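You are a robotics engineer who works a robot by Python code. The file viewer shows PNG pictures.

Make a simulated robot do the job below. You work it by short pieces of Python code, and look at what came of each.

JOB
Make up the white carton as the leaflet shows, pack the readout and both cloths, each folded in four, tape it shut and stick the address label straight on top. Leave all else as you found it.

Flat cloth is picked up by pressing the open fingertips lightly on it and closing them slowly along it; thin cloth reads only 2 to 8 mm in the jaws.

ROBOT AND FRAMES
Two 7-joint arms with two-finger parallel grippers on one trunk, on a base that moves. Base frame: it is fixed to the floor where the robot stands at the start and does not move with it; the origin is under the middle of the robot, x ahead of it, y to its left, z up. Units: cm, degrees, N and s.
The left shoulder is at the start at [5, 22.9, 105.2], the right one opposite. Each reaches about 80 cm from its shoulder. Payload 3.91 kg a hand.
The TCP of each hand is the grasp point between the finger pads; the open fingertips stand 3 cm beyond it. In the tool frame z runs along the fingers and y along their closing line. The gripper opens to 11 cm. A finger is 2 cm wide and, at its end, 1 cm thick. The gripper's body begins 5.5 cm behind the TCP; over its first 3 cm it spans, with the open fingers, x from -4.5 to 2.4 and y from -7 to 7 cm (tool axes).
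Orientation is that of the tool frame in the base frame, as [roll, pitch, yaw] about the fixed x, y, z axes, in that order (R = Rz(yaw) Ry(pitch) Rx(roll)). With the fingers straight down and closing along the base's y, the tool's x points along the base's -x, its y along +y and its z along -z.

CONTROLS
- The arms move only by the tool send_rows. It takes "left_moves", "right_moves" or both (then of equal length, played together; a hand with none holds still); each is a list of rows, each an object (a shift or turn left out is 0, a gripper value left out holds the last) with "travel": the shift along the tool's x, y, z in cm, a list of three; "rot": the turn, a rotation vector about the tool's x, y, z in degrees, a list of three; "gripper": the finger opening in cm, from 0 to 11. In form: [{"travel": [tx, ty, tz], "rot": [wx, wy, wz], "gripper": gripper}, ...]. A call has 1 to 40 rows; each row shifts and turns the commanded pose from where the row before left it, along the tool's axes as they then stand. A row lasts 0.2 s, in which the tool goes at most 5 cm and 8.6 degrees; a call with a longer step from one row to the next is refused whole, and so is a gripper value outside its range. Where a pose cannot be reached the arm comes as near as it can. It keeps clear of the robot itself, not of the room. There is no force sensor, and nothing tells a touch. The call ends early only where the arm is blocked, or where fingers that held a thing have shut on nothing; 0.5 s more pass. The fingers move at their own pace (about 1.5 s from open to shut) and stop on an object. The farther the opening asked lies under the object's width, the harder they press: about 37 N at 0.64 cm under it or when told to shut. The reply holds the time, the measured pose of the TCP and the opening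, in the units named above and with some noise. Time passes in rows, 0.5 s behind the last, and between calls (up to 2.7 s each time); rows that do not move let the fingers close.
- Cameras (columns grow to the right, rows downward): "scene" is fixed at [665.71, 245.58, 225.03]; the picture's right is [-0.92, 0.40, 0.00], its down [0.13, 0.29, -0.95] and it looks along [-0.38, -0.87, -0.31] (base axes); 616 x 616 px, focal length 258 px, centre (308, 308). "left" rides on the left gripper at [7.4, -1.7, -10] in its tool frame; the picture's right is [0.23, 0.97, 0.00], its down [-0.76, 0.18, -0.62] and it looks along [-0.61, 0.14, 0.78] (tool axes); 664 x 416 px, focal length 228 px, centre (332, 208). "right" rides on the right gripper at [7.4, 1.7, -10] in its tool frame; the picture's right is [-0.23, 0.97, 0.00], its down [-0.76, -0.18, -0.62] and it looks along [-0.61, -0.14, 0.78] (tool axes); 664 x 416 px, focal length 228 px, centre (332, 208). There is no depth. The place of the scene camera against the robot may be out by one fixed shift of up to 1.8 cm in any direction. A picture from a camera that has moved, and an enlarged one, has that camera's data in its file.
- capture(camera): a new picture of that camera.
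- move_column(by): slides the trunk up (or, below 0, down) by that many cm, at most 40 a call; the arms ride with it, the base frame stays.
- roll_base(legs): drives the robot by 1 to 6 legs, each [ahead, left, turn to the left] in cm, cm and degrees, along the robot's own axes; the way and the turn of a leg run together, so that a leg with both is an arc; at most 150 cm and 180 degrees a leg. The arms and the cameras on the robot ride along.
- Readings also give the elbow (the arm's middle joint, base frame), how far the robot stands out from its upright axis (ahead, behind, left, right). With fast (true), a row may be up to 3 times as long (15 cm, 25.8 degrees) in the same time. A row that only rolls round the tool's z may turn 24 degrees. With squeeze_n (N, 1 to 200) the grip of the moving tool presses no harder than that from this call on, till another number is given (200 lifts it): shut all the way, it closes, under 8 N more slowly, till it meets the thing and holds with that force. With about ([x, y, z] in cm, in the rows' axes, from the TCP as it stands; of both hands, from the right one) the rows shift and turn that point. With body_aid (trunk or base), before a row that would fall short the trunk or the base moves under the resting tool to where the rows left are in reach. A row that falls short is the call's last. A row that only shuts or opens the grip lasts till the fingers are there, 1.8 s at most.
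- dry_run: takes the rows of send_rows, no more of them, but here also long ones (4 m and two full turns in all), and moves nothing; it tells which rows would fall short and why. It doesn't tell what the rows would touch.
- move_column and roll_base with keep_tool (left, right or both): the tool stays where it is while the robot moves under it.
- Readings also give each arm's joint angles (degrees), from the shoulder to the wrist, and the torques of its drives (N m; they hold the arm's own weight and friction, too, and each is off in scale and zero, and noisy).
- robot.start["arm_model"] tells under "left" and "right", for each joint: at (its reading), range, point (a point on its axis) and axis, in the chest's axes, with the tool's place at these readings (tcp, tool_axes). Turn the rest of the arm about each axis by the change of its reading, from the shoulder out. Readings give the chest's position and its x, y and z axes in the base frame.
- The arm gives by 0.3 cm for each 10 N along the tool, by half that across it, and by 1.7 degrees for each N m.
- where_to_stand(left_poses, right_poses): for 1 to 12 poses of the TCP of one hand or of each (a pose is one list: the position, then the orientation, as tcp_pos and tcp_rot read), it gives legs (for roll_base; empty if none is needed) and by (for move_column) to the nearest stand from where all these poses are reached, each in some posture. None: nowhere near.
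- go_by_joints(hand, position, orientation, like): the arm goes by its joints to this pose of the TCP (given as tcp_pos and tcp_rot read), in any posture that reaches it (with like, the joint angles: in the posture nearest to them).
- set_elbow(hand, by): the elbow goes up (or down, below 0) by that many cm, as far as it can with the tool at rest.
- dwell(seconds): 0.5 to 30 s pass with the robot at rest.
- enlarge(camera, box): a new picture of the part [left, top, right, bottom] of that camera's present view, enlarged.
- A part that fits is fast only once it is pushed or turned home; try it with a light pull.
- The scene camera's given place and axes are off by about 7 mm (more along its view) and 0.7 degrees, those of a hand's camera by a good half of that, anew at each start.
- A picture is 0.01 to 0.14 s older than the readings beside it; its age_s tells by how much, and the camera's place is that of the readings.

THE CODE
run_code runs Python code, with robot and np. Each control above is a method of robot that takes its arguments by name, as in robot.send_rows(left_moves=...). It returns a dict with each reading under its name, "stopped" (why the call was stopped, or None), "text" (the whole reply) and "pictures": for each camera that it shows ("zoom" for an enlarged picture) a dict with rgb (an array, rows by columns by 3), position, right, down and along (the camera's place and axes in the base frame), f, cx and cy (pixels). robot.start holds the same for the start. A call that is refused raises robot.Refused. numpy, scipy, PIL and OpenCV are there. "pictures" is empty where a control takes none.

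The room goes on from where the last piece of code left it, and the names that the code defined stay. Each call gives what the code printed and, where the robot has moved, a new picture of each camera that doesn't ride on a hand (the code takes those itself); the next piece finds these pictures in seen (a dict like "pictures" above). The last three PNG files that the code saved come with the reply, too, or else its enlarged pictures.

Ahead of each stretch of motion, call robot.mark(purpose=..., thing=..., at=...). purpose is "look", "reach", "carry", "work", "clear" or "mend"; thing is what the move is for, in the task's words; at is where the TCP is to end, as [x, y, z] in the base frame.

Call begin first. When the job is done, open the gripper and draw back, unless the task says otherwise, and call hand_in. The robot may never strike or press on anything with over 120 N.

Request:
begin()

```text
The code runs in /workdir/runs/start0.
clock: 0.0
left_tcp_pos: [47.44, 8.38, 95.7]
left_tcp_rot: [-179.6, 0.3, -179.9]
left_opening: 11.0
left_joint angles: [100.9, 26.1, -87.6, 90.7, 99.9, -96.5, 65.5]
left_joint torques: [9.68, 0.17, 6.76, 0.08, -0.26, 0.03, 0.11]
left_elbow: [33.21, 34.69, 110.68]
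right_tcp_pos: [35.81, -21.33, 98.24]
right_tcp_rot: [-179.6, 0.3, 179.8]
right_opening: 11.0
right_joint angles: [113.6, 56.6, -92.5, 122.1, -70.3, 97.8, -113.3]
right_joint torques: [9.29, -1.85, 5.11, -1.38, -0.07, 0.02, -0.06]
right_elbow: [22.19, -47.7, 112.59]
trunk travel left (down, up): [-27.2, 23.1]
robot x, y, heading: [-0.18, -0.06, -0.0]
stands out: [52.0, 30.0, 41.0, 54.0]
chest position: [0.01, -0.01, 105.2]
chest axes: [[1.0, 0.0, 0.0], [0.0, 1.0, 0.0], [0.0, 0.0, 1.0]]
at 0 s; pictures: scene
```

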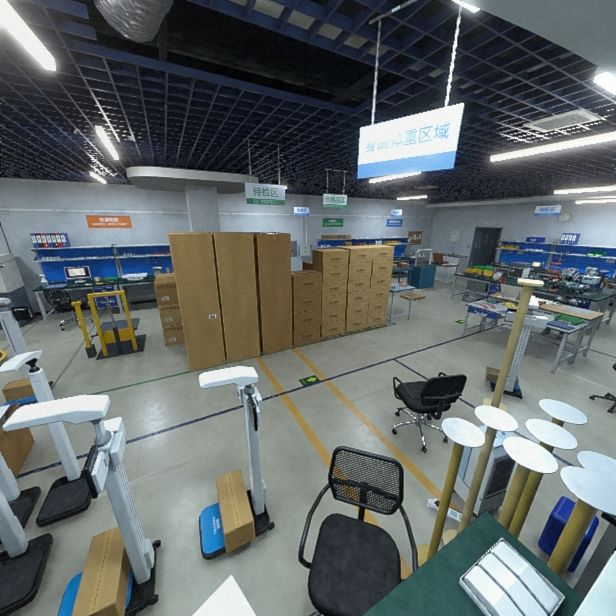

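```python
import numpy as np, cv2
from PIL import Image
def save(p,name):
    Image.fromarray(np.asarray(p['rgb']).astype(np.uint8)).save(name)
L=robot.capture(camera='left'); R=robot.capture(camera='right')
print(L['text']); print(R['text'])
save(L['pictures']['left'],'l.png'); save(R['pictures']['right'],'r.png')
Z=robot.enlarge(camera='scene',box=[512,230,616,334]); save(Z['pictures']['zoom'],'z.png')
print(robot.start.keys()); print(robot.start['arm_model'])
for k,v in L['pictures']['left'].items():
    if k!='rgb': print(k,v)
```

```text
taken
taken
dict_keys(['stopped', 'text', 'clock', 'left_tcp_pos', 'left_tcp_rot', 'left_opening', 'left_joint angles', 'left_joint torques', 'left_elbow', 'right_tcp_pos', 'right_tcp_rot', 'right_opening', 'right_joint angles', 'right_joint torques', 'right_elbow', 'trunk travel left (down, up)', 'robot x, y, heading', 'stands out', 'chest position', 'chest axes', 'pictures', 'arm_model'])
{'left': {'at': [100.9, 26.07, -87.63, 90.69, 99.86, -96.54, 65.55], 'range': [[-66.0, 170.0], [-23.0, 147.0], [-147.0, 147.0], [2.0, 144.0], [-164.0, 164.0], [-115.0, 115.0], [-172.0, 172.0]], 'point': [[5.0, 16.46, 0.0], [5.0, 22.9, 0.0], [13.2, 26.99, 1.58], [33.19, 34.73, 5.52], [38.93, 26.92, 7.03], [47.34, 8.5, 9.51], [47.37, 8.47, 4.01]], 'axis': [[0.0, -1.0, 0.0], [-0.1892, 0.0, 0.9819], [-0.8821, -0.4394, -0.1699], [0.2069, -0.0372, -0.9777], [-0.4126, 0.9027, -0.1216], [-0.9094, -0.4159, -0.0015], [-0.0046, 0.0064, 1.0]], 'slides': [False, False, False, False, False, False, False], 'tcp': [47.43, 8.38, -9.49], 'tool_axes': [[-1.0, -0.0022, -0.0046], [-0.0021, 1.0, -0.0064], [0.0046, -0.0064, -1.0]]}, 'right': {'at': [113.56, 56.57, -92.52, 122.11, -70.26, 97.76, -113.27], 'range': [[-66.0, 170.0], [-23.0, 147.0], [-147.0, 147.0], [2.0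, 144.0], [-164.0, 164.0], [-115.0, 115.0], [-172.0, 172.0]], 'point': [[5.0, -16.46, 0.0], [5.0, -22.9, 0.0], [9.7, -30.66, 2.05], [22.22, -47.67, 7.41], [27.69, -39.76, 9.36], [35.72, -21.2, 12.03], [35.75, -21.24, 6.53]], 'axis': [[0.0, -1.0, 0.0], [0.3997, 0.0, -0.9166], [0.505, -0.8345, 0.2202], [-0.3657, 0.0243, 0.9304], [0.3937, 0.9098, 0.131], [-0.9173, 0.3981, -0.0079], [0.0056, -0.0068, -1.0]], 'slides': [False, False, False, False, False, False, False], 'tcp': [35.83, -21.33, -6.97], 'tool_axes': [[-1.0, 0.0033, -0.0057], [0.0033, 1.0, -0.0068], [0.0056, -0.0068, -1.0]]}}
position [ 40.09   6.7  105.74]
right [-0.2287  0.9734 -0.0088]
down [0.757  0.1835 0.6271]
along [ 0.6122  0.1367 -0.7789]
f 228.0
cx 332.0
cy 208.0
age_s 0.046
at 0 s; pictures: l.png, r.png, z.png
```

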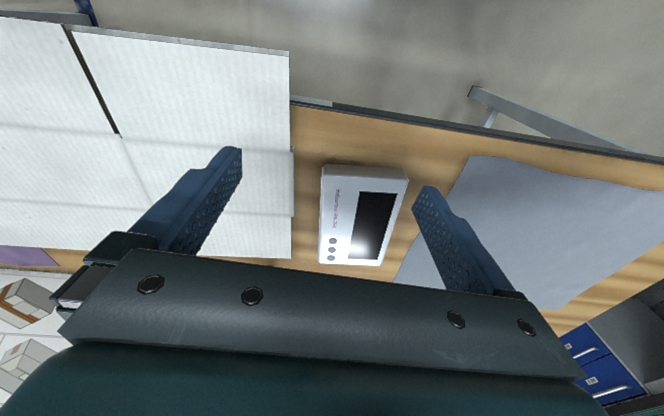

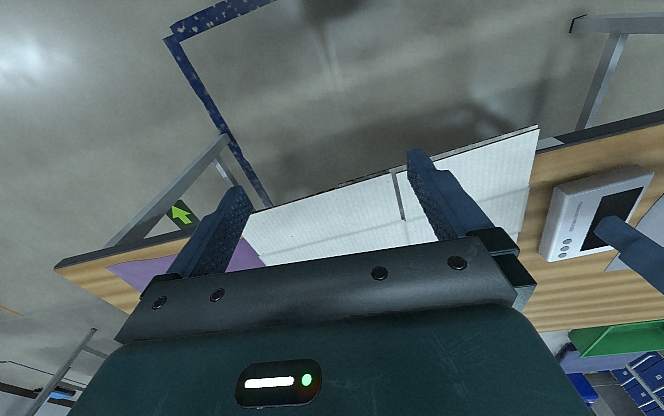

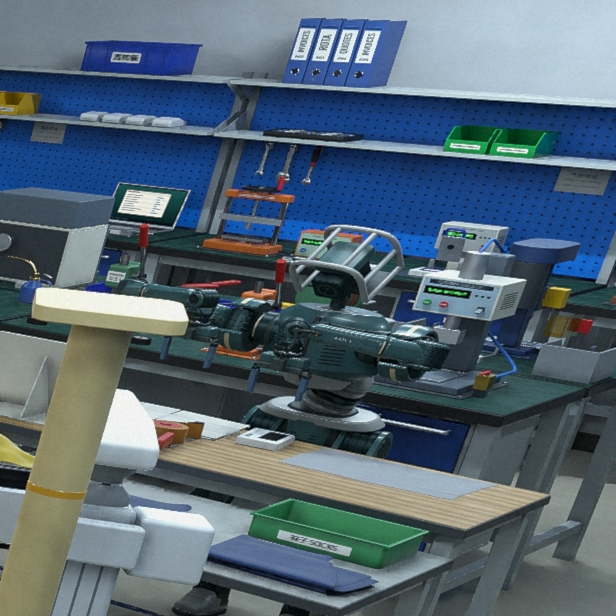

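```python
Z=robot.enlarge(camera='scene',box=[490,270,570,330]); save(Z['pictures']['zoom'],'z.png')
print(Z['pictures']['zoom']['rgb'].shape)
Z2=robot.enlarge(camera='left',box=[0,230,130,416]); save(Z2['pictures']['zoom'],'z2.png')
Z3=robot.enlarge(camera='scene',box=[460,280,540,330]); save(Z3['pictures']['zoom'],'z3.png')
```

```text
(616, 616, 3)
at 0 s; pictures: z.png, z2.png, z3.png
```

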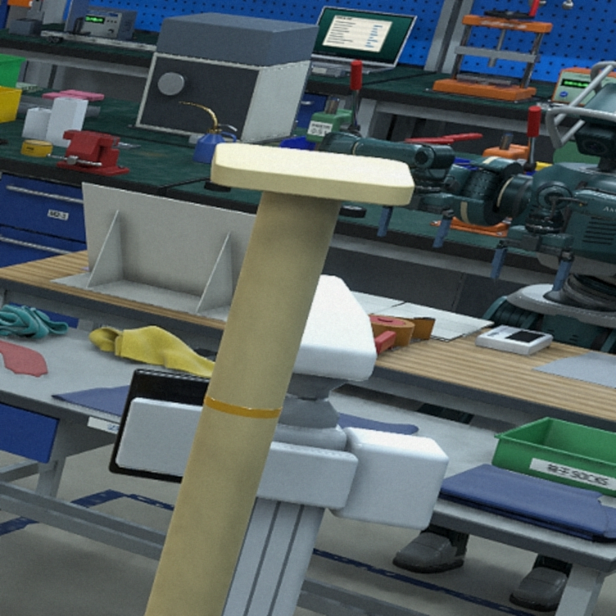

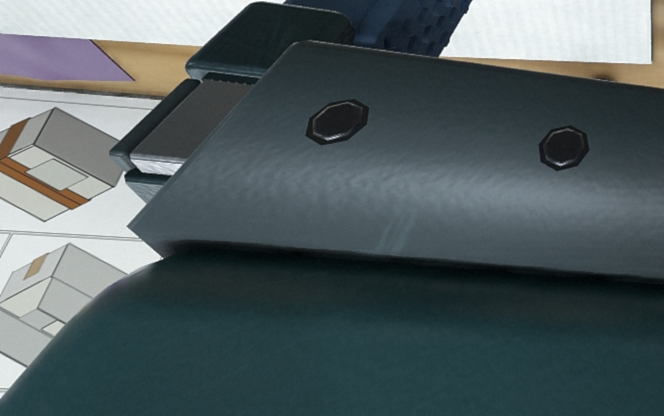

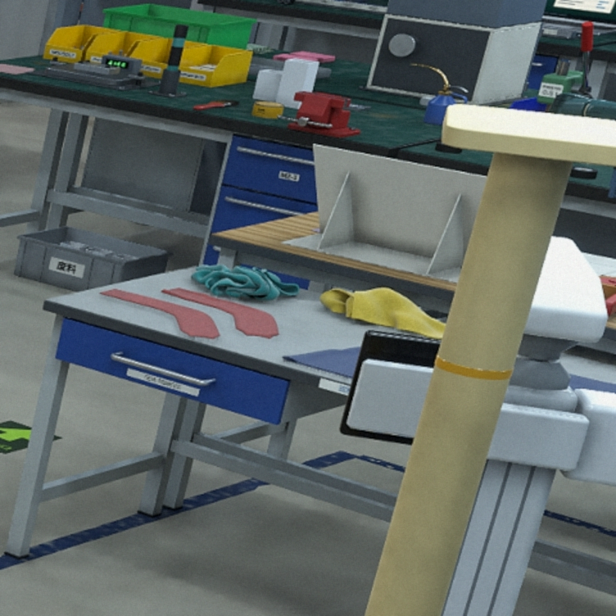

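```python
from scipy.spatial.transform import Rotation as Rot, Slerp
np.set_printoptions(precision=2,suppress=True,linewidth=160)
def ray(p,uv):
    d=np.array(p['along'])+np.array(p['right'])*(uv[0]-p['cx'])/p['f']+np.array(p['down'])*(uv[1]-p['cy'])/p['f']
    return np.array(p['position'],float),d/np.linalg.norm(d)
def onz(p,uv,z):
    o,d=ray(p,uv); return o+d*(z-o[2])/d[2]
def onplane(p,uv,P,n):
    o,d=ray(p,uv); n=np.array(n,float); return o+d*np.dot(np.array(P)-o,n)/np.dot(d,n)
def tri(*obs):
    A=np.zeros((3,3));b=np.zeros(3);rs=[]
    for p,uv in obs:
        o,d=ray(p,uv);M=np.eye(3)-np.outer(d,d);A+=M;b+=M@o;rs.append((o,M))
    X=np.linalg.solve(A,b)
    return X,[round(float(np.linalg.norm(M@(X-o))),2) for o,M in rs]
def proj(p,X):
    v=np.array(X,float)-np.array(p['position']);z=v@np.array(p['along'])
    return np.stack([p['cx']+p['f']*(v@np.array(p['right']))/z,p['cy']+p['f']*(v@np.array(p['down']))/z],-1)
pl=L['pictures']['left'];pr=R['pictures']['right']
print(tri((pl,(289,51)),(pr,(538,126))))
print(tri((pl,(120,135)),(pr,(403,220))))
print(tri((pl,(318,262)),(pr,(540,256))))
print(tri((pl,(324,165)),(pr,(555,186))))
print(tri((pl,(408,177)),(pr,(654,171))))
print(tri((pl,(475,87)),(pr,(574,18))))
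print(tri((pl,(333,104)),(pr,(553,139))))
```

```text
(array([43.37,  2.81, 80.  ]), [0.47, 0.47])
(array([ 54.84, -14.26,  81.1 ]), [0.02, 0.02])
(array([72.64, 11.7 , 79.64]), [0.52, 0.52])
(array([54.47,  8.63, 79.24]), [0.25, 0.25])
(array([52.97, 19.02, 80.96]), [0.51, 0.51])
(array([47.64, 71.34, -6.41]), [0.98, 0.98])
(array([47.77,  8.1 , 76.61]), [0.43, 0.43])
at 0 s; pictures: none, as the robot has not moved
```

```python
def RM(rpy): return Rot.from_euler('xyz',rpy,degrees=True).as_matrix()
def RPY(M): return Rot.from_matrix(M).as_euler('xyz',degrees=True)
def Rx(a): return Rot.from_euler('x',a,degrees=True).as_matrix()
def Ry(a): return Rot.from_euler('y',a,degrees=True).as_matrix()
def Rz(a): return Rot.from_euler('z',a,degrees=True).as_matrix()
def unit(v): v=np.array(v,float); return v/np.linalg.norm(v)
def ori(z,y):
    z=unit(z);y=np.array(y,float);y=unit(y-z*(y@z));return np.stack([np.cross(y,z),y,z],1)
DOWN=ori([0,0,-1],[0,1,0])
S={'last':robot.start}
CMD={}
def meas(h,r=None):
    r=r or S['last'];return np.array(r[h+'_tcp_pos'],float),RM(r[h+'_tcp_rot'])
def sync(hs=('left','right')):
    for h in hs: CMD[h]=meas(h)
sync()
def ang(A,B): return np.degrees(Rot.from_matrix(A.T@B).magnitude())
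def seg_n(a,b,v,w): return max(1,int(np.ceil(max(np.linalg.norm(b[0]-a[0])/v,ang(a[1],b[1])/w)-1e-6)))
def interp(a,b,t):
    rv=Rot.from_matrix(a[1].T@b[1]).as_rotvec()
    return a[0]+(b[0]-a[0])*t, a[1]@Rot.from_rotvec(rv*t).as_matrix()
def plan(left=None,right=None,v=4.0,w=7.5):
    # waypoints: (pos or None, R or None, grip or None[, v]); both lists are played in step
    W={h:x for h,x in (('left',left),('right',right)) if x}
    n=max(len(x) for x in W.values())
    cur={h:CMD[h] for h in W};P={h:[] for h in W}
    for i in range(n):
        tg={};N=1
        for h in W:
            wp=W[h][i] if i<len(W[h]) and W[h][i] is not None else (None,None,None)
            wp=tuple(wp)+(None,)*(4-len(wp))
            b=(cur[h][0] if wp[0] is None else np.array(wp[0],float),cur[h][1] if wp[1] is None else wp[1])
            tg[h]=(b,wp[2]);N=max(N,seg_n(cur[h],b,wp[3] or v,w))
        for h in W:
            for k in range(1,N+1):
                p,M=interp(cur[h],tg[h][0],k/N);P[h].append((p,M,tg[h][1] if k==1 else None))
            cur[h]=tg[h][0]
    return P
def torows(start,poses):
    rows=[];p,M=start
    for q,N,g in poses:
        r={'travel':[float(x) for x in M.T@(q-p)],'rot':[float(x) for x in Rot.from_matrix(M.T@N).as_rotvec(degrees=True)]}
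        if g is not None: r['gripper']=float(g)
        rows.append(r);p,M=q,N
    return rows
def status(r=None):
    r=r or S['last']
    for h in('left','right'):
        p,M=meas(h,r)
        print(h,p,np.array(r[h+'_tcp_rot']),'open',r[h+'_opening'],'| off cmd',p-CMD[h][0],round(ang(M,CMD[h][1]),1),'| q',r[h+'_joint angles'],'elbow',r[h+'_elbow'])
    print('t',r['clock'],'base',r['robot x, y, heading'],'chest',r['chest position'],'stopped',r['stopped'])
def play(P,quiet=False,**kw):
    n=len(next(iter(P.values())))
    for i in range(0,n,40):
        a={h+'_moves':torows(CMD[h],P[h][i:i+40]) for h in P}
        r=robot.send_rows(**a,**kw);S['last']=r
        for h in P: CMD[h]=P[h][min(n,i+40)-1][:2]
        if r['stopped']:
            print('STOPPED',r['text']);status();sync(list(P));return False
    if not quiet: status()
    return True
def go(left=None,right=None,v=4.0,w=7.5,quiet=False,**kw): return play(plan(left,right,v,w),quiet,**kw)
def dry(left=None,right=None):
    P=plan(left,right,400,170)
    r=robot.dry_run(**{h+'_moves':torows(CMD[h],P[h]) for h in P});print(r['text']);return r
PIC={}
def snap(cam,name=None,rot=False):
    p=robot.capture(camera=cam)['pictures'][cam];name=name or cam
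    PIC[name]=p;save(p,name+'.png');return p
def zoom(cam,box,name='zoom'):
    p=robot.enlarge(camera=cam,box=[int(b) for b in box])['pictures']['zoom'];PIC[name]=p;save(p,name+'.png');return p
lw=[([50,14,121],Ry(-6)@DOWN,None)];rw=[([48,-36,118],Ry(-28)@DOWN,None)]
dry(lw,rw)
```

```text
every row is in reach
at 0 s; pictures: scene
```

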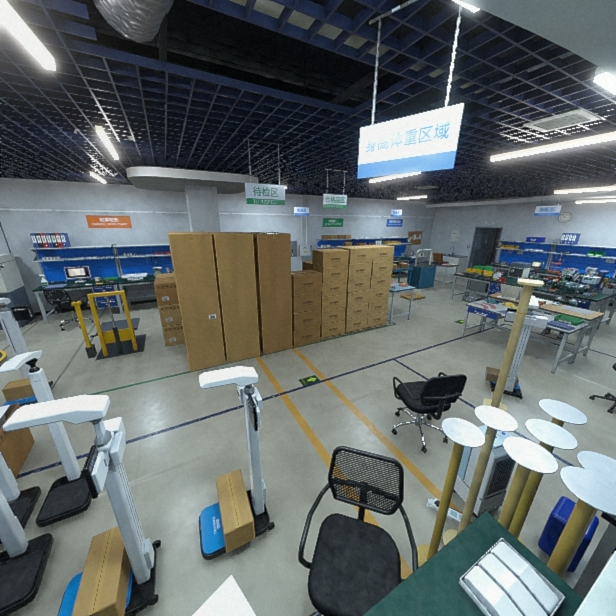

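```python
robot.mark(purpose='look',thing='leaflet and the things on the table',at=[48,-36,118])
go(lw,rw)
a=snap('left','L1');b=snap('right','R1')
def up(name,s=2,rot=True):
    im=Image.fromarray(PIC[name]['rgb'].astype(np.uint8))
    if rot: im=im.rotate(180)
    im.resize((im.width*s,im.height*s),Image.LANCZOS).save(name+'_u.png')
up('L1');up('R1')
```

```text
left [ 49.97  14.01 121.11] [-179.9    5.8  179.9] open 11.0 | off cmd [-0.03  0.01  0.11] 0.2 | q [134.3, 17.1, -101.6, 54.4, 120.4, -111.3, 39.2] elbow [26.89, 30.12, 125.9]
right [ 47.97 -36.07 118.03] [-180.    27.9 -179.7] open 11.0 | off cmd [-0.03 -0.07  0.03] 0.3 | q [126.5, 58.8, -83.6, 86.8, -86.1, 103.9, -151.4] elbow [19.1, -48.4, 115.9]
t 1.9 base [-0.18, -0.06, -0.0] chest [0.02, 0.0, 105.14] stopped None
at 2 s; pictures: scene, R1.png, L1_u.png, R1_u.png
```

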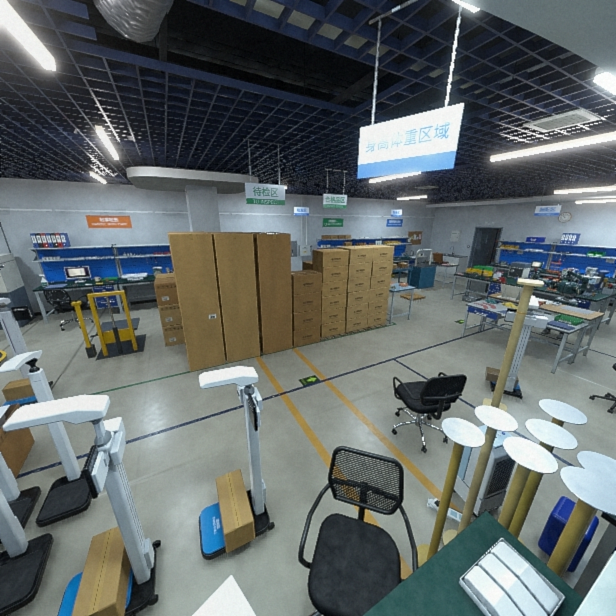

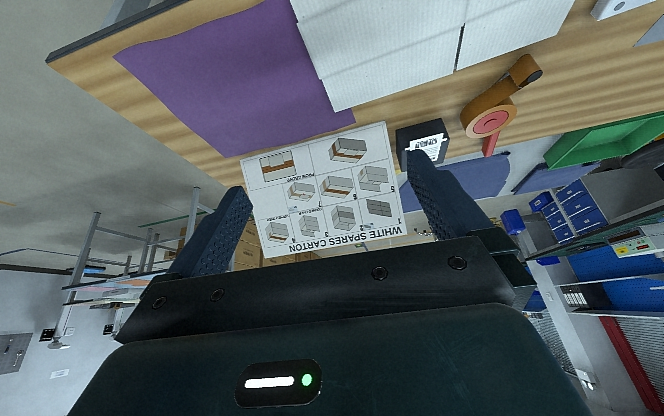

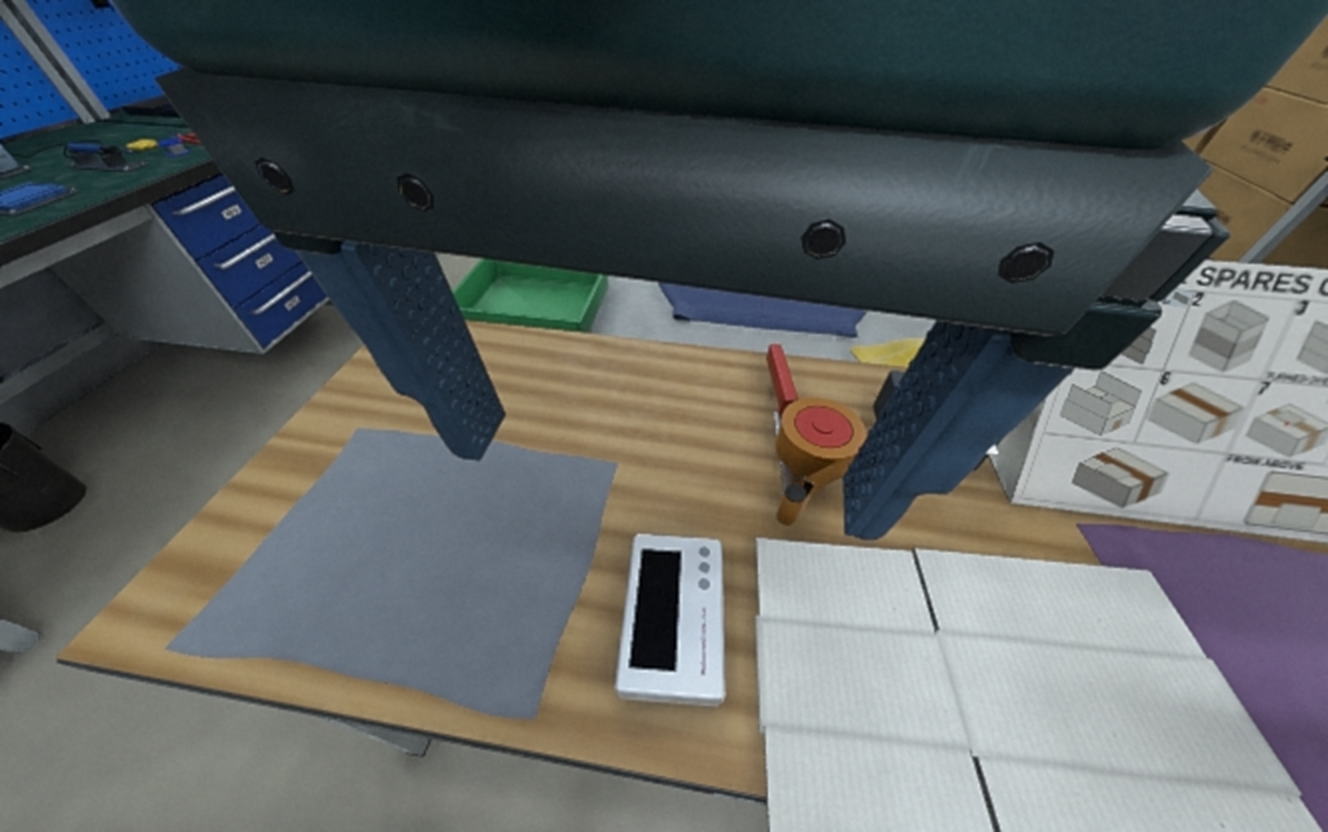

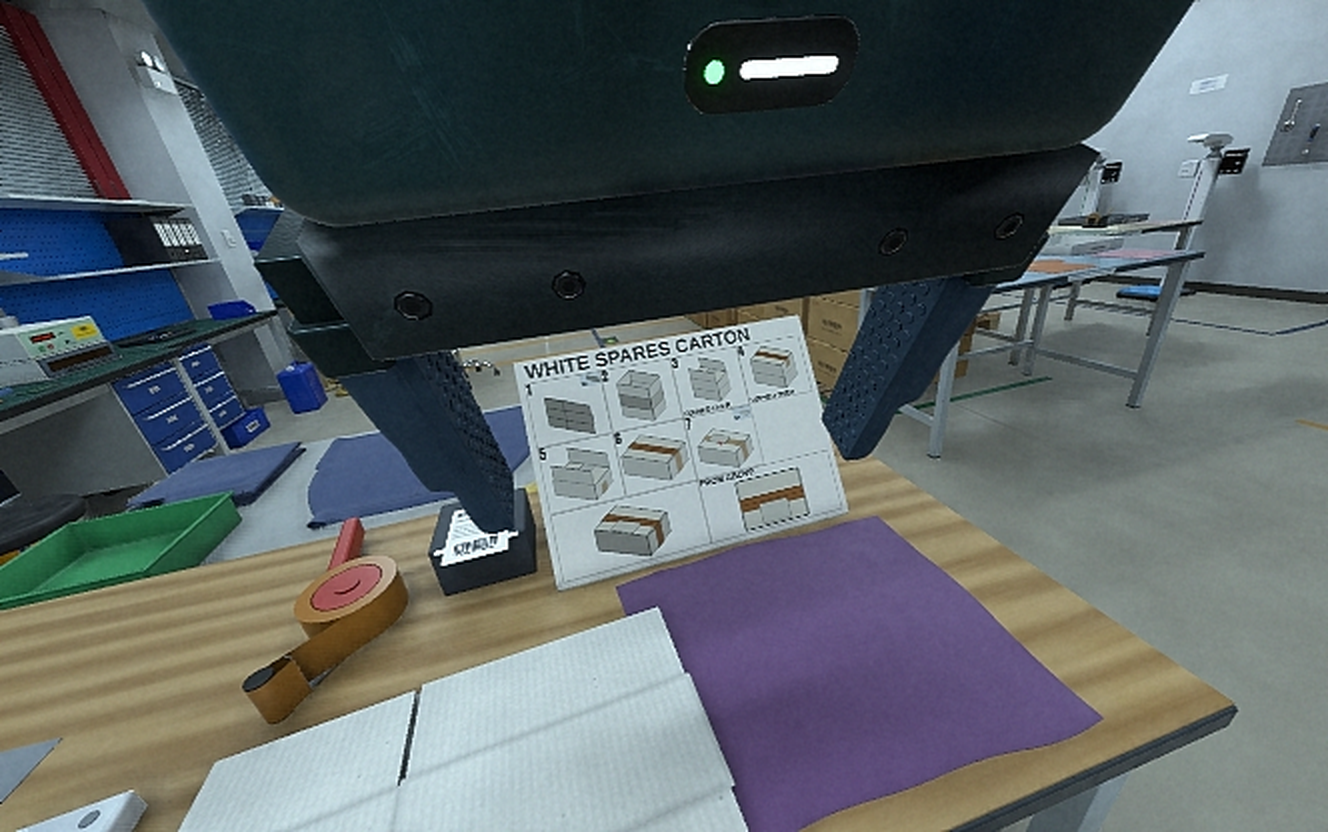

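```python
def zoomr(cam,box,name,s=2):
    p=robot.enlarge(camera=cam,box=[int(b) for b in box])['pictures']['zoom'];PIC[name]=p
    im=Image.fromarray(p['rgb'].astype(np.uint8)).rotate(180)
    im.resize((int(im.width*s),int(im.height*s)),Image.LANCZOS).save(name+'.png');return p
zoomr('right',[232,115,415,262],'lf0')
zoomr('right',[320,160,410,240],'lf1')
zoomr('right',[250,170,340,250],'lf2')
```

```text
at 2 s; pictures: lf0.png, lf1.png, lf2.png
```

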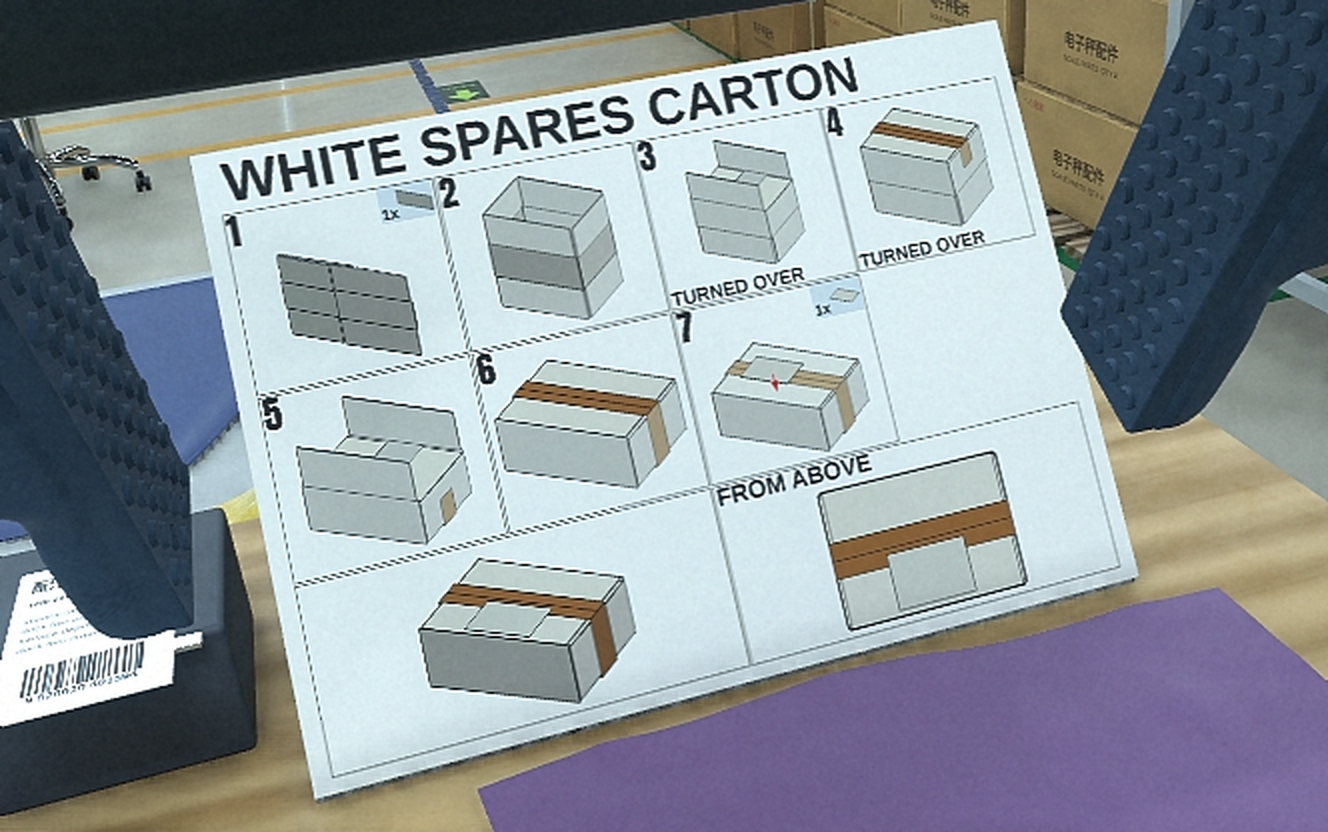

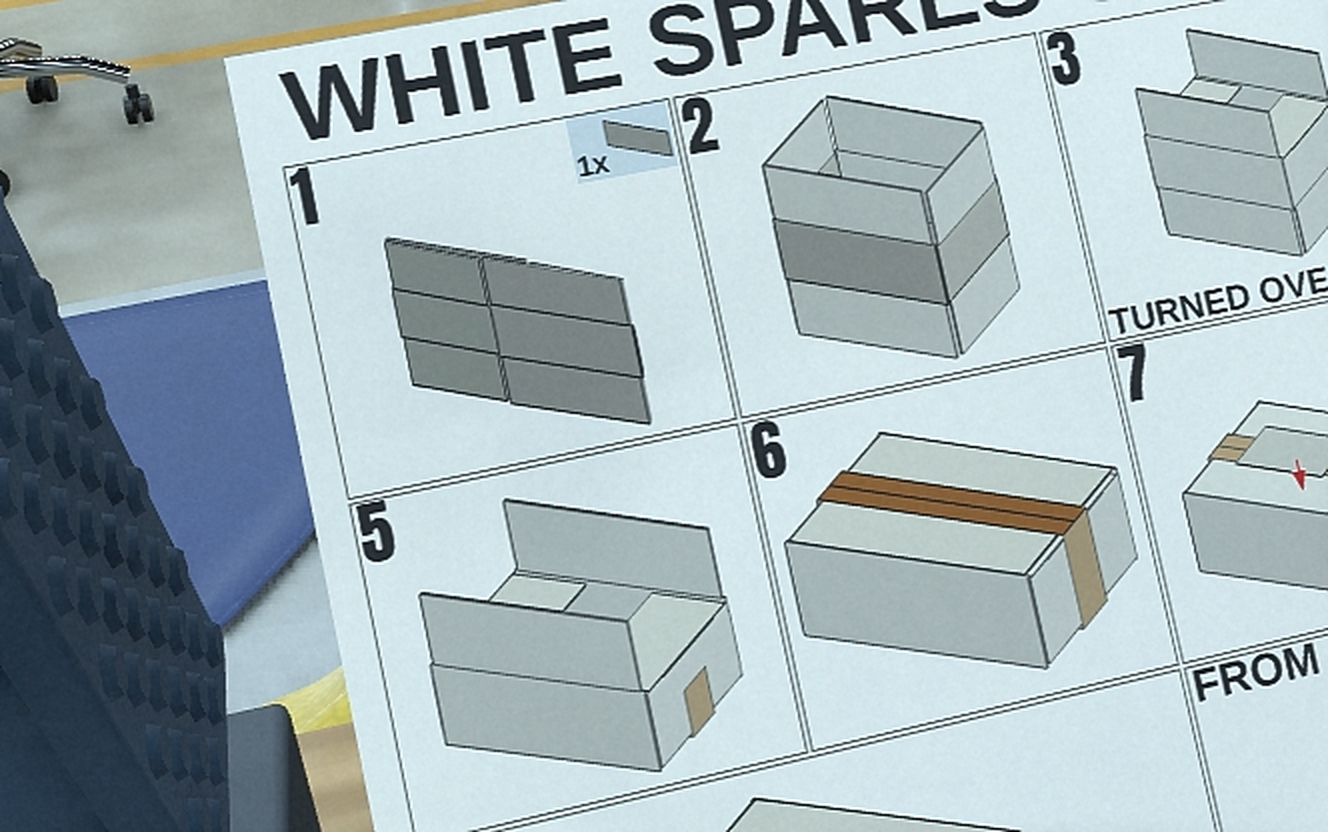

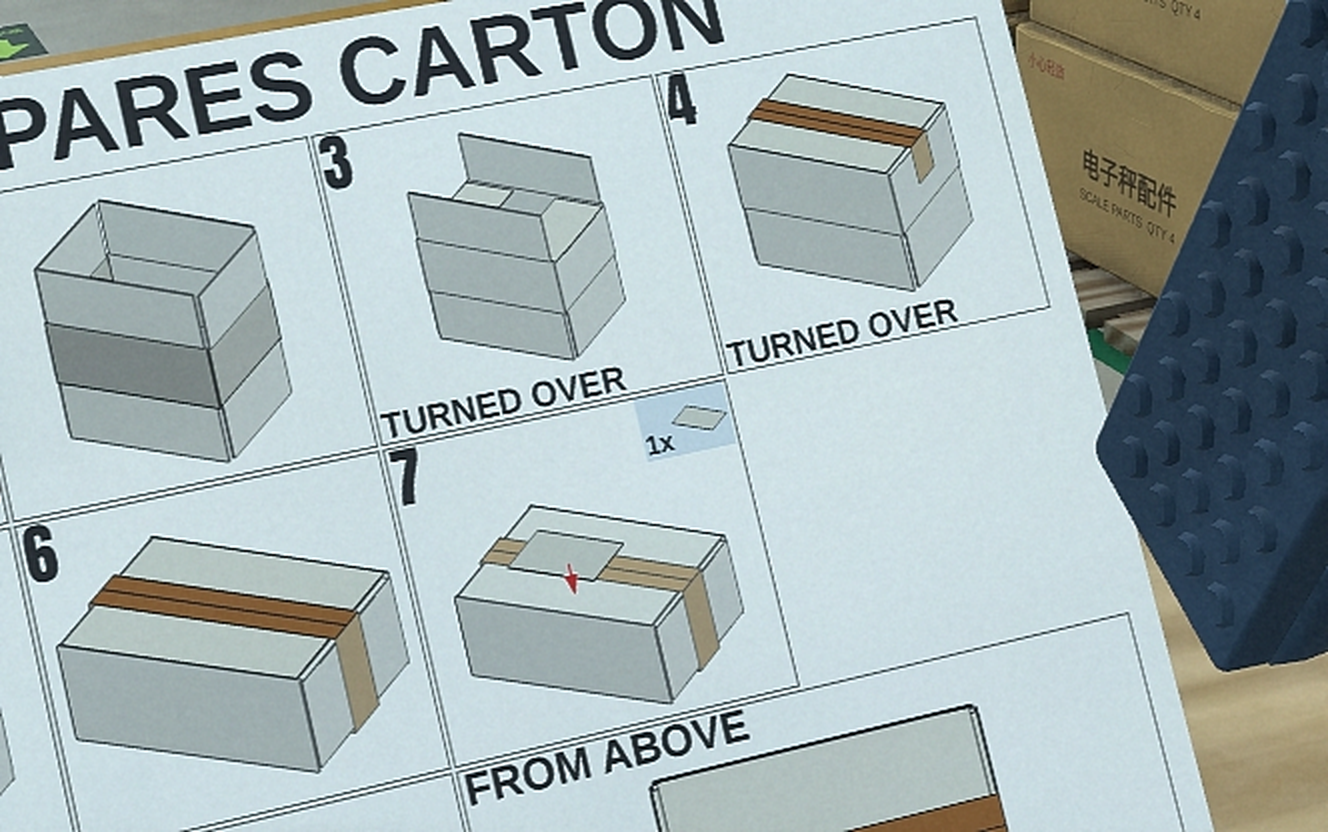

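```python
zoomr('right',[445,45,555,165],'tg_r')
zoomr('right',[385,110,460,180],'lb_r')
zoomr('left',[205,145,300,250],'tg_l')
```

```text
at 2 s; pictures: tg_r.png, lb_r.png, tg_l.png
```

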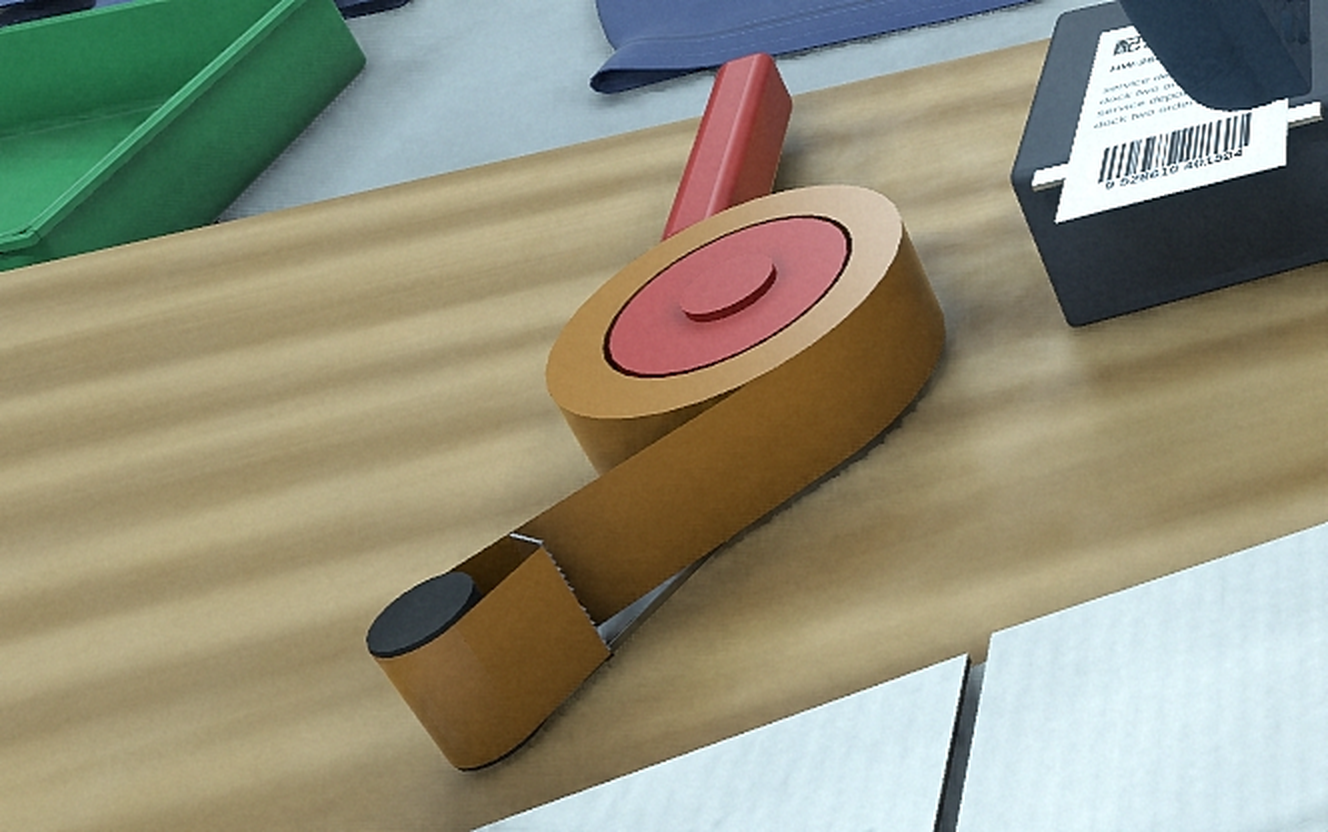

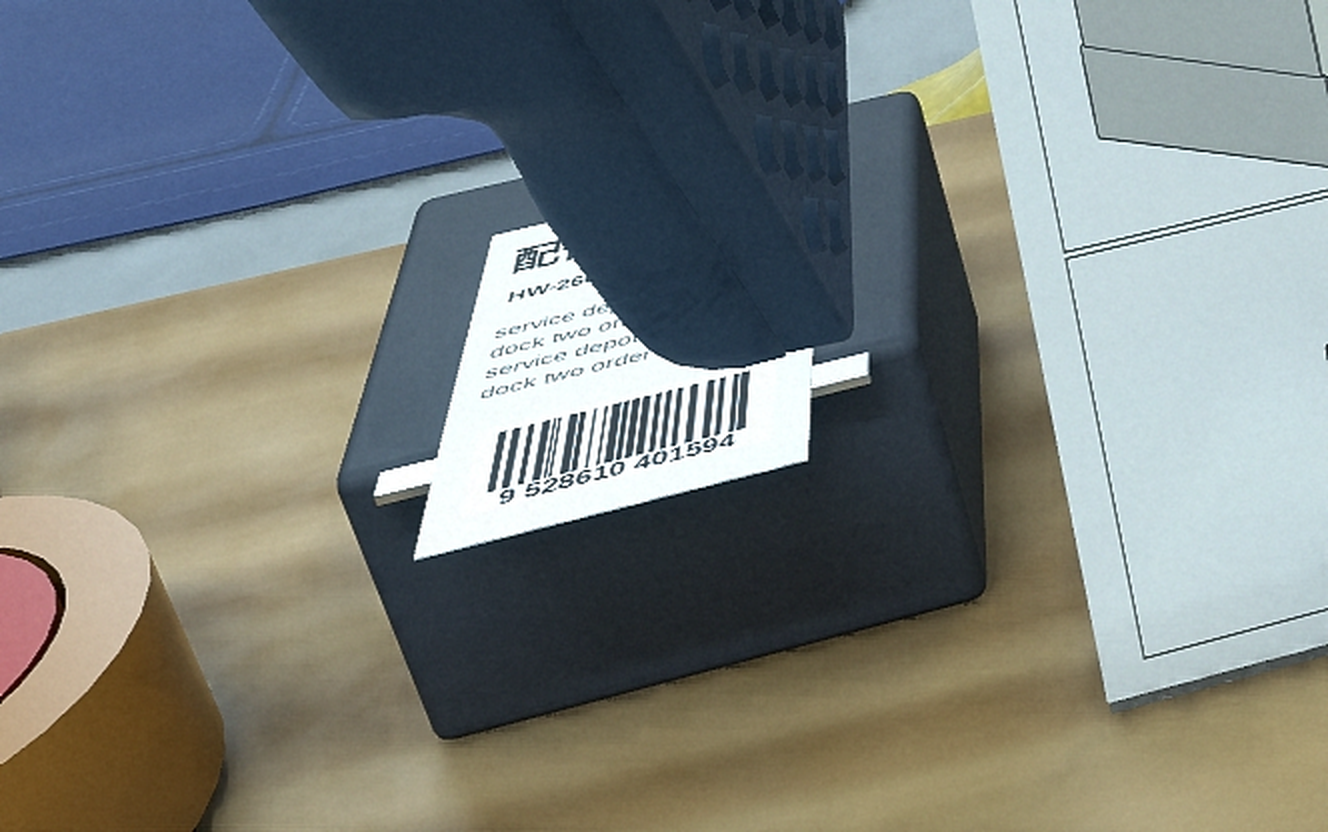

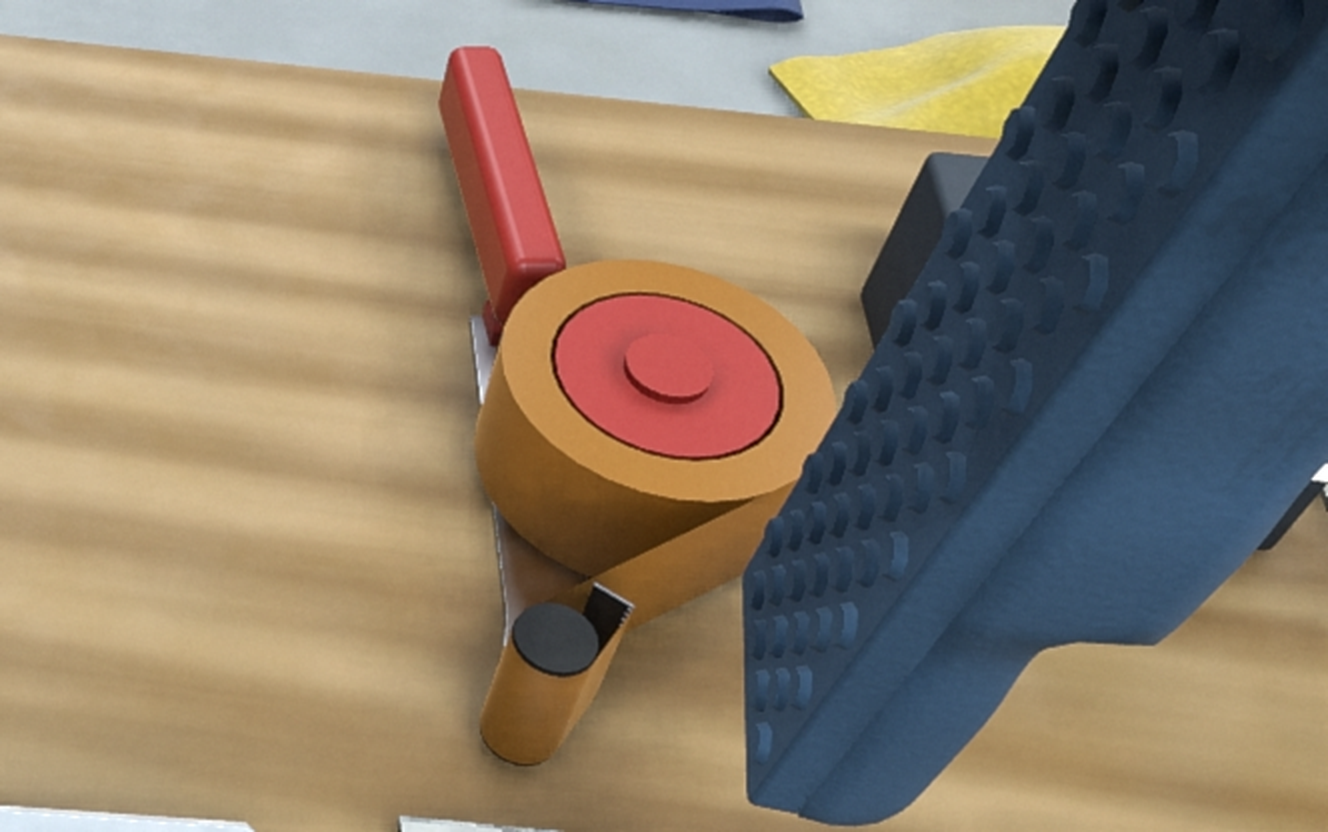

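```python
def U(x,y,s=2): return (664-x/s,416-y/s)   # from rotated, scaled picture to raw pixel (edge based)
L1,R1=PIC['L1'],PIC['R1']
print('purple far-left',tri((L1,U(1077,525)),(R1,U(616,587))))
print('grey far-right',tri((L1,U(617,463)),(R1,U(61,738))))
print('carton far-left',tri((L1,U(756,538)),(R1,U(216,761))))
print('carton far-right',tri((L1,U(1151,570)),(R1,U(658,606))))
print('carton slot end',tri((L1,U(937,632)),(R1,U(402,785))))
print('leaflet corner',tri((L1,U(1013,502)),(R1,U(558,590))))
print('hub',tri((PIC['tg_l'],U(667,362)),(PIC['tg_r'],U(729,283))))
print('roller',tri((PIC['tg_l'],U(556,638)),(PIC['tg_r'],U(420,614))))
print('blade tip',tri((PIC['tg_l'],U(634,606)),(PIC['tg_r'],U(543,543))))
print('blade root',tri((PIC['tg_l'],U(595,583)),(PIC['tg_r'],U(510,534))))
print('handle end',tri((PIC['tg_l'],U(474,47)),(PIC['tg_r'],U(745,57))))
def ortho(p,z,x0,x1,y0,y1,s,grid=10):
    xs=np.arange(x1,x0,-1/s);ys=np.arange(y1,y0,-1/s)
    X,Y=np.meshgrid(xs,ys,indexing='ij');P=np.stack([X,Y,np.full_like(X,z)],-1)
    uv=(proj(p,P)-0.5).astype(np.float32)
    front=((P-np.array(p['position']))@np.array(p['along']))>0
    uv[~front]=-10
    im=cv2.remap(p['rgb'].astype(np.uint8),uv[...,0],uv[...,1],cv2.INTER_CUBIC)
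    if grid:
        ov=im.copy()
        for x in np.arange(np.ceil(x0/grid)*grid,x1,grid):
            r=int(round((x1-x)*s));cv2.line(ov,(0,r),(im.shape[1],r),(255,0,0),1);cv2.putText(im,'%g'%x,(2,r-2),0,0.45,(255,0,0),1);cv2.putText(ov,'%g'%x,(2,r-2),0,0.45,(255,0,0),1)
        for y in np.arange(np.ceil(y0/grid)*grid,y1,grid):
            c=int(round((y1-y)*s));cv2.line(ov,(c,0),(c,im.shape[0]),(255,0,0),1);cv2.putText(im,'%g'%y,(c+2,12),0,0.45,(255,0,0),1);cv2.putText(ov,'%g'%y,(c+2,12),0,0.45,(255,0,0),1)
        im=cv2.addWeighted(im,0.6,ov,0.4,0)
    return im
Image.fromarray(ortho(L1,78,35,125,-95,85,7)).save('o1.png')
Image.fromarray(ortho(R1,78,35,125,-105,75,7)).save('o2.png')
```

```text
purple far-left (array([ 82.73, -32.69,  80.87]), [0.36, 0.36])
grey far-right (array([79.36, 26.29, 80.2 ]), [0.18, 0.18])
carton far-left (array([71.62,  6.49, 81.  ]), [0.01, 0.01])
carton far-right (array([ 76.85, -37.23,  82.36]), [0.49, 0.49])
carton slot end (array([ 64.55, -12.57,  81.7 ]), [0.21, 0.21])
leaflet corner (array([ 84.1 , -25.39,  81.3 ]), [0.39, 0.39])
hub (array([87.8 , -0.33, 86.05]), [0.18, 0.18])
roller (array([75.6 ,  3.01, 85.92]), [0.06, 0.06])
blade tip (array([77.4 ,  0.71, 85.82]), [0.09, 0.09])
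blade root (array([77.97,  1.89, 85.88]), [0.06, 0.06])
handle end (array([106.2 ,   6.93,  84.63]), [0.16, 0.16])
at 2 s; pictures: o1.png, o2.png
```

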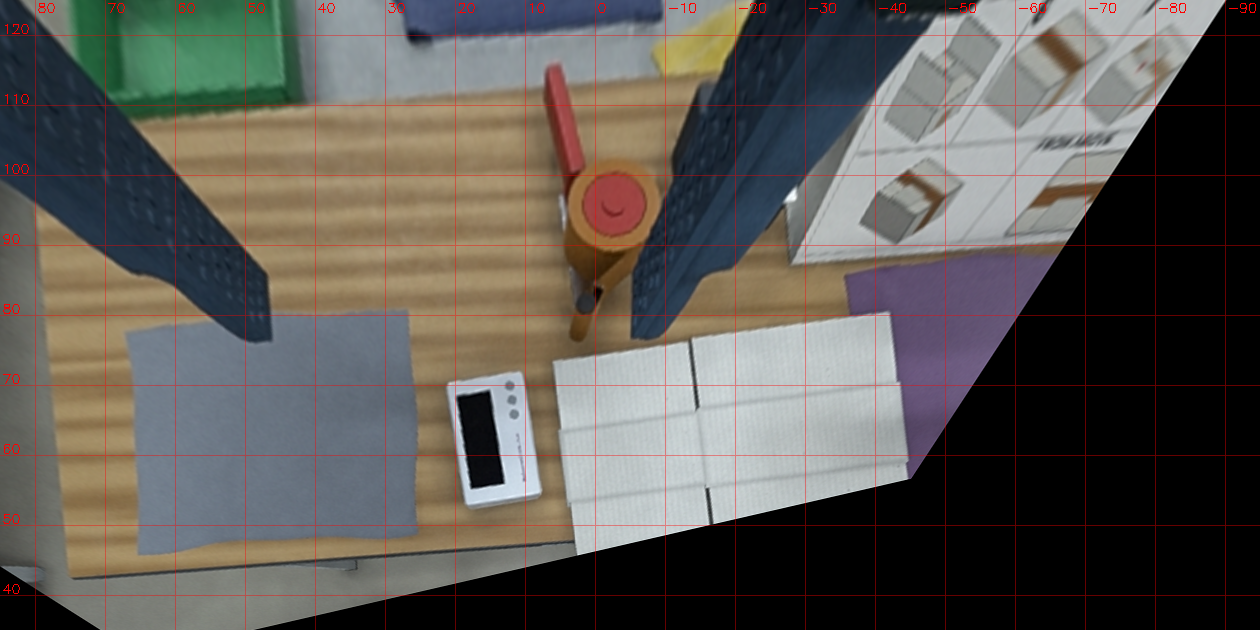

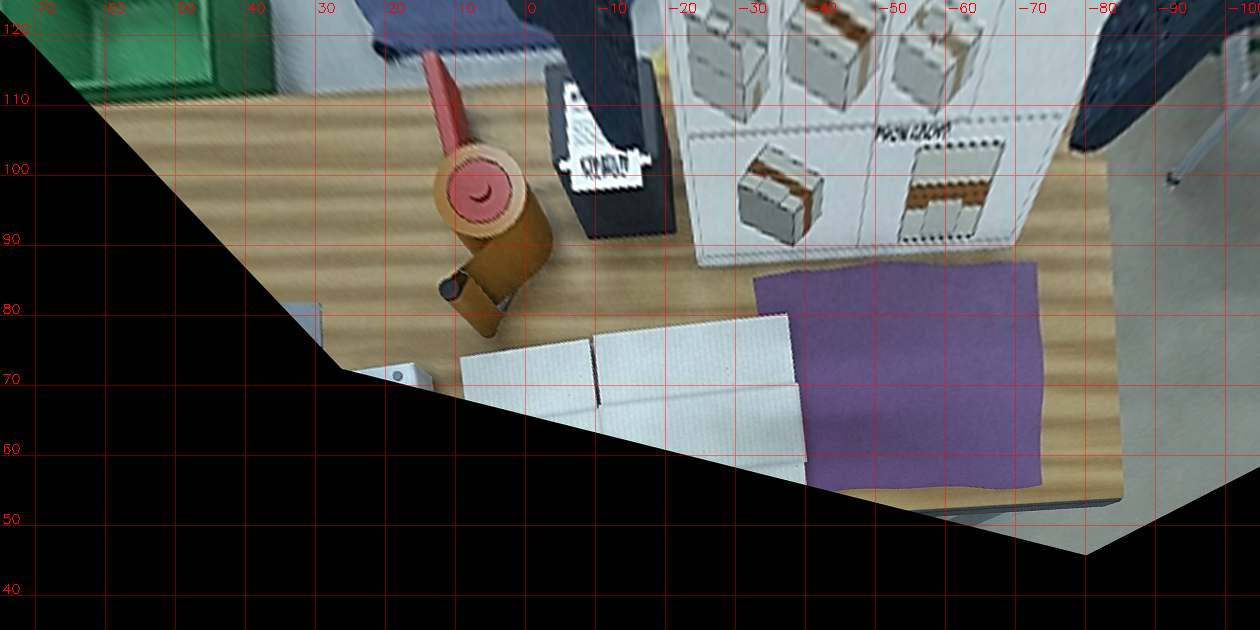

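```python
PIC['L0']=pl;PIC['R0']=pr
a=ortho(pl,81,38,80,-45,25,9,5);b=ortho(pr,81,38,80,-45,25,9,5)
c=ortho(L1,81,38,80,-45,25,9,5);d=ortho(R1,81,38,80,-45,25,9,5)
Image.fromarray(np.vstack([np.hstack([a,b]),np.hstack([c,d])])).save('o1.png')
Image.fromarray(pr['rgb'][110:230,230:550].astype(np.uint8)).rotate(180).resize((1280,480),Image.LANCZOS).save('o2.png')
AM=robot.start['arm_model']
def fk(h,q,full=False):
    m=AM[h];Rm=np.eye(3);t=np.zeros(3);pts=[];axs=[]
    for i in range(7):
        a=unit(m['axis'][i]);p=np.array(m['point'][i])
        pts.append(Rm@p+t);axs.append(Rm@a)
        Q=Rot.from_rotvec(a*np.radians(q[i]-m['at'][i])).as_matrix()
        t=t+Rm@(p-Q@p);Rm=Rm@Q
    P=Rm@np.array(m['tcp'])+t;M=Rm@np.array(m['tool_axes']).T
    return (P,M,np.array(pts),np.array(axs)) if full else (P,M)
def chest(r=None):
    r=r or S['last'];return np.array(r['chest position']),np.array(r['chest axes']).T
for h in('left','right'):
    P,M=fk(h,S['last'][h+'_joint angles']);c0,C=chest();print(h,C@P+c0,RPY(C@M))
def jac(h,q):
    P,M,pts,axs=fk(h,q,True)
    return P,M,np.vstack([np.cross(axs,P-pts).T,axs.T]),pts
def ik(h,p,M,q0,ch=None,it=80,pull=0.02):
    c0,C=ch or chest();pt=C.T@(np.array(p)-c0);Mt=C.T@M
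    q=np.array(q0,float);rg=np.array(AM[h]['range']);mid=rg.mean(1);half=(rg[:,1]-rg[:,0])/2
    for k in range(it):
        P,N,J,pts=jac(h,q)
        e=np.r_[pt-P,20*Rot.from_matrix(Mt@N.T).as_rotvec()];J=J.copy();J[3:]*=20
        Ji=J.T@np.linalg.inv(J@J.T+1.0*np.eye(6))
        g=-pull*((q-mid)/half)**5*(k<it-15)*5
        dq=Ji@e+(np.eye(7)-np.linalg.pinv(J)@J)@g
        dq*=min(1,0.25/max(1e-9,np.abs(dq).max()))
        q=np.clip(q+np.degrees(dq),rg[:,0]+2,rg[:,1]-2)
    P,N,J,pts=jac(h,q)
    return q,np.linalg.norm(pt-P),ang(N,Mt),C@pts[3]+c0
```

```text
left [ 49.96  13.99 121.12] [-179.97    5.83  179.87]
right [ 48.   -36.12 117.98] [ 179.95   27.9  -179.83]
at 2 s; pictures: o1.png, o2.png
```

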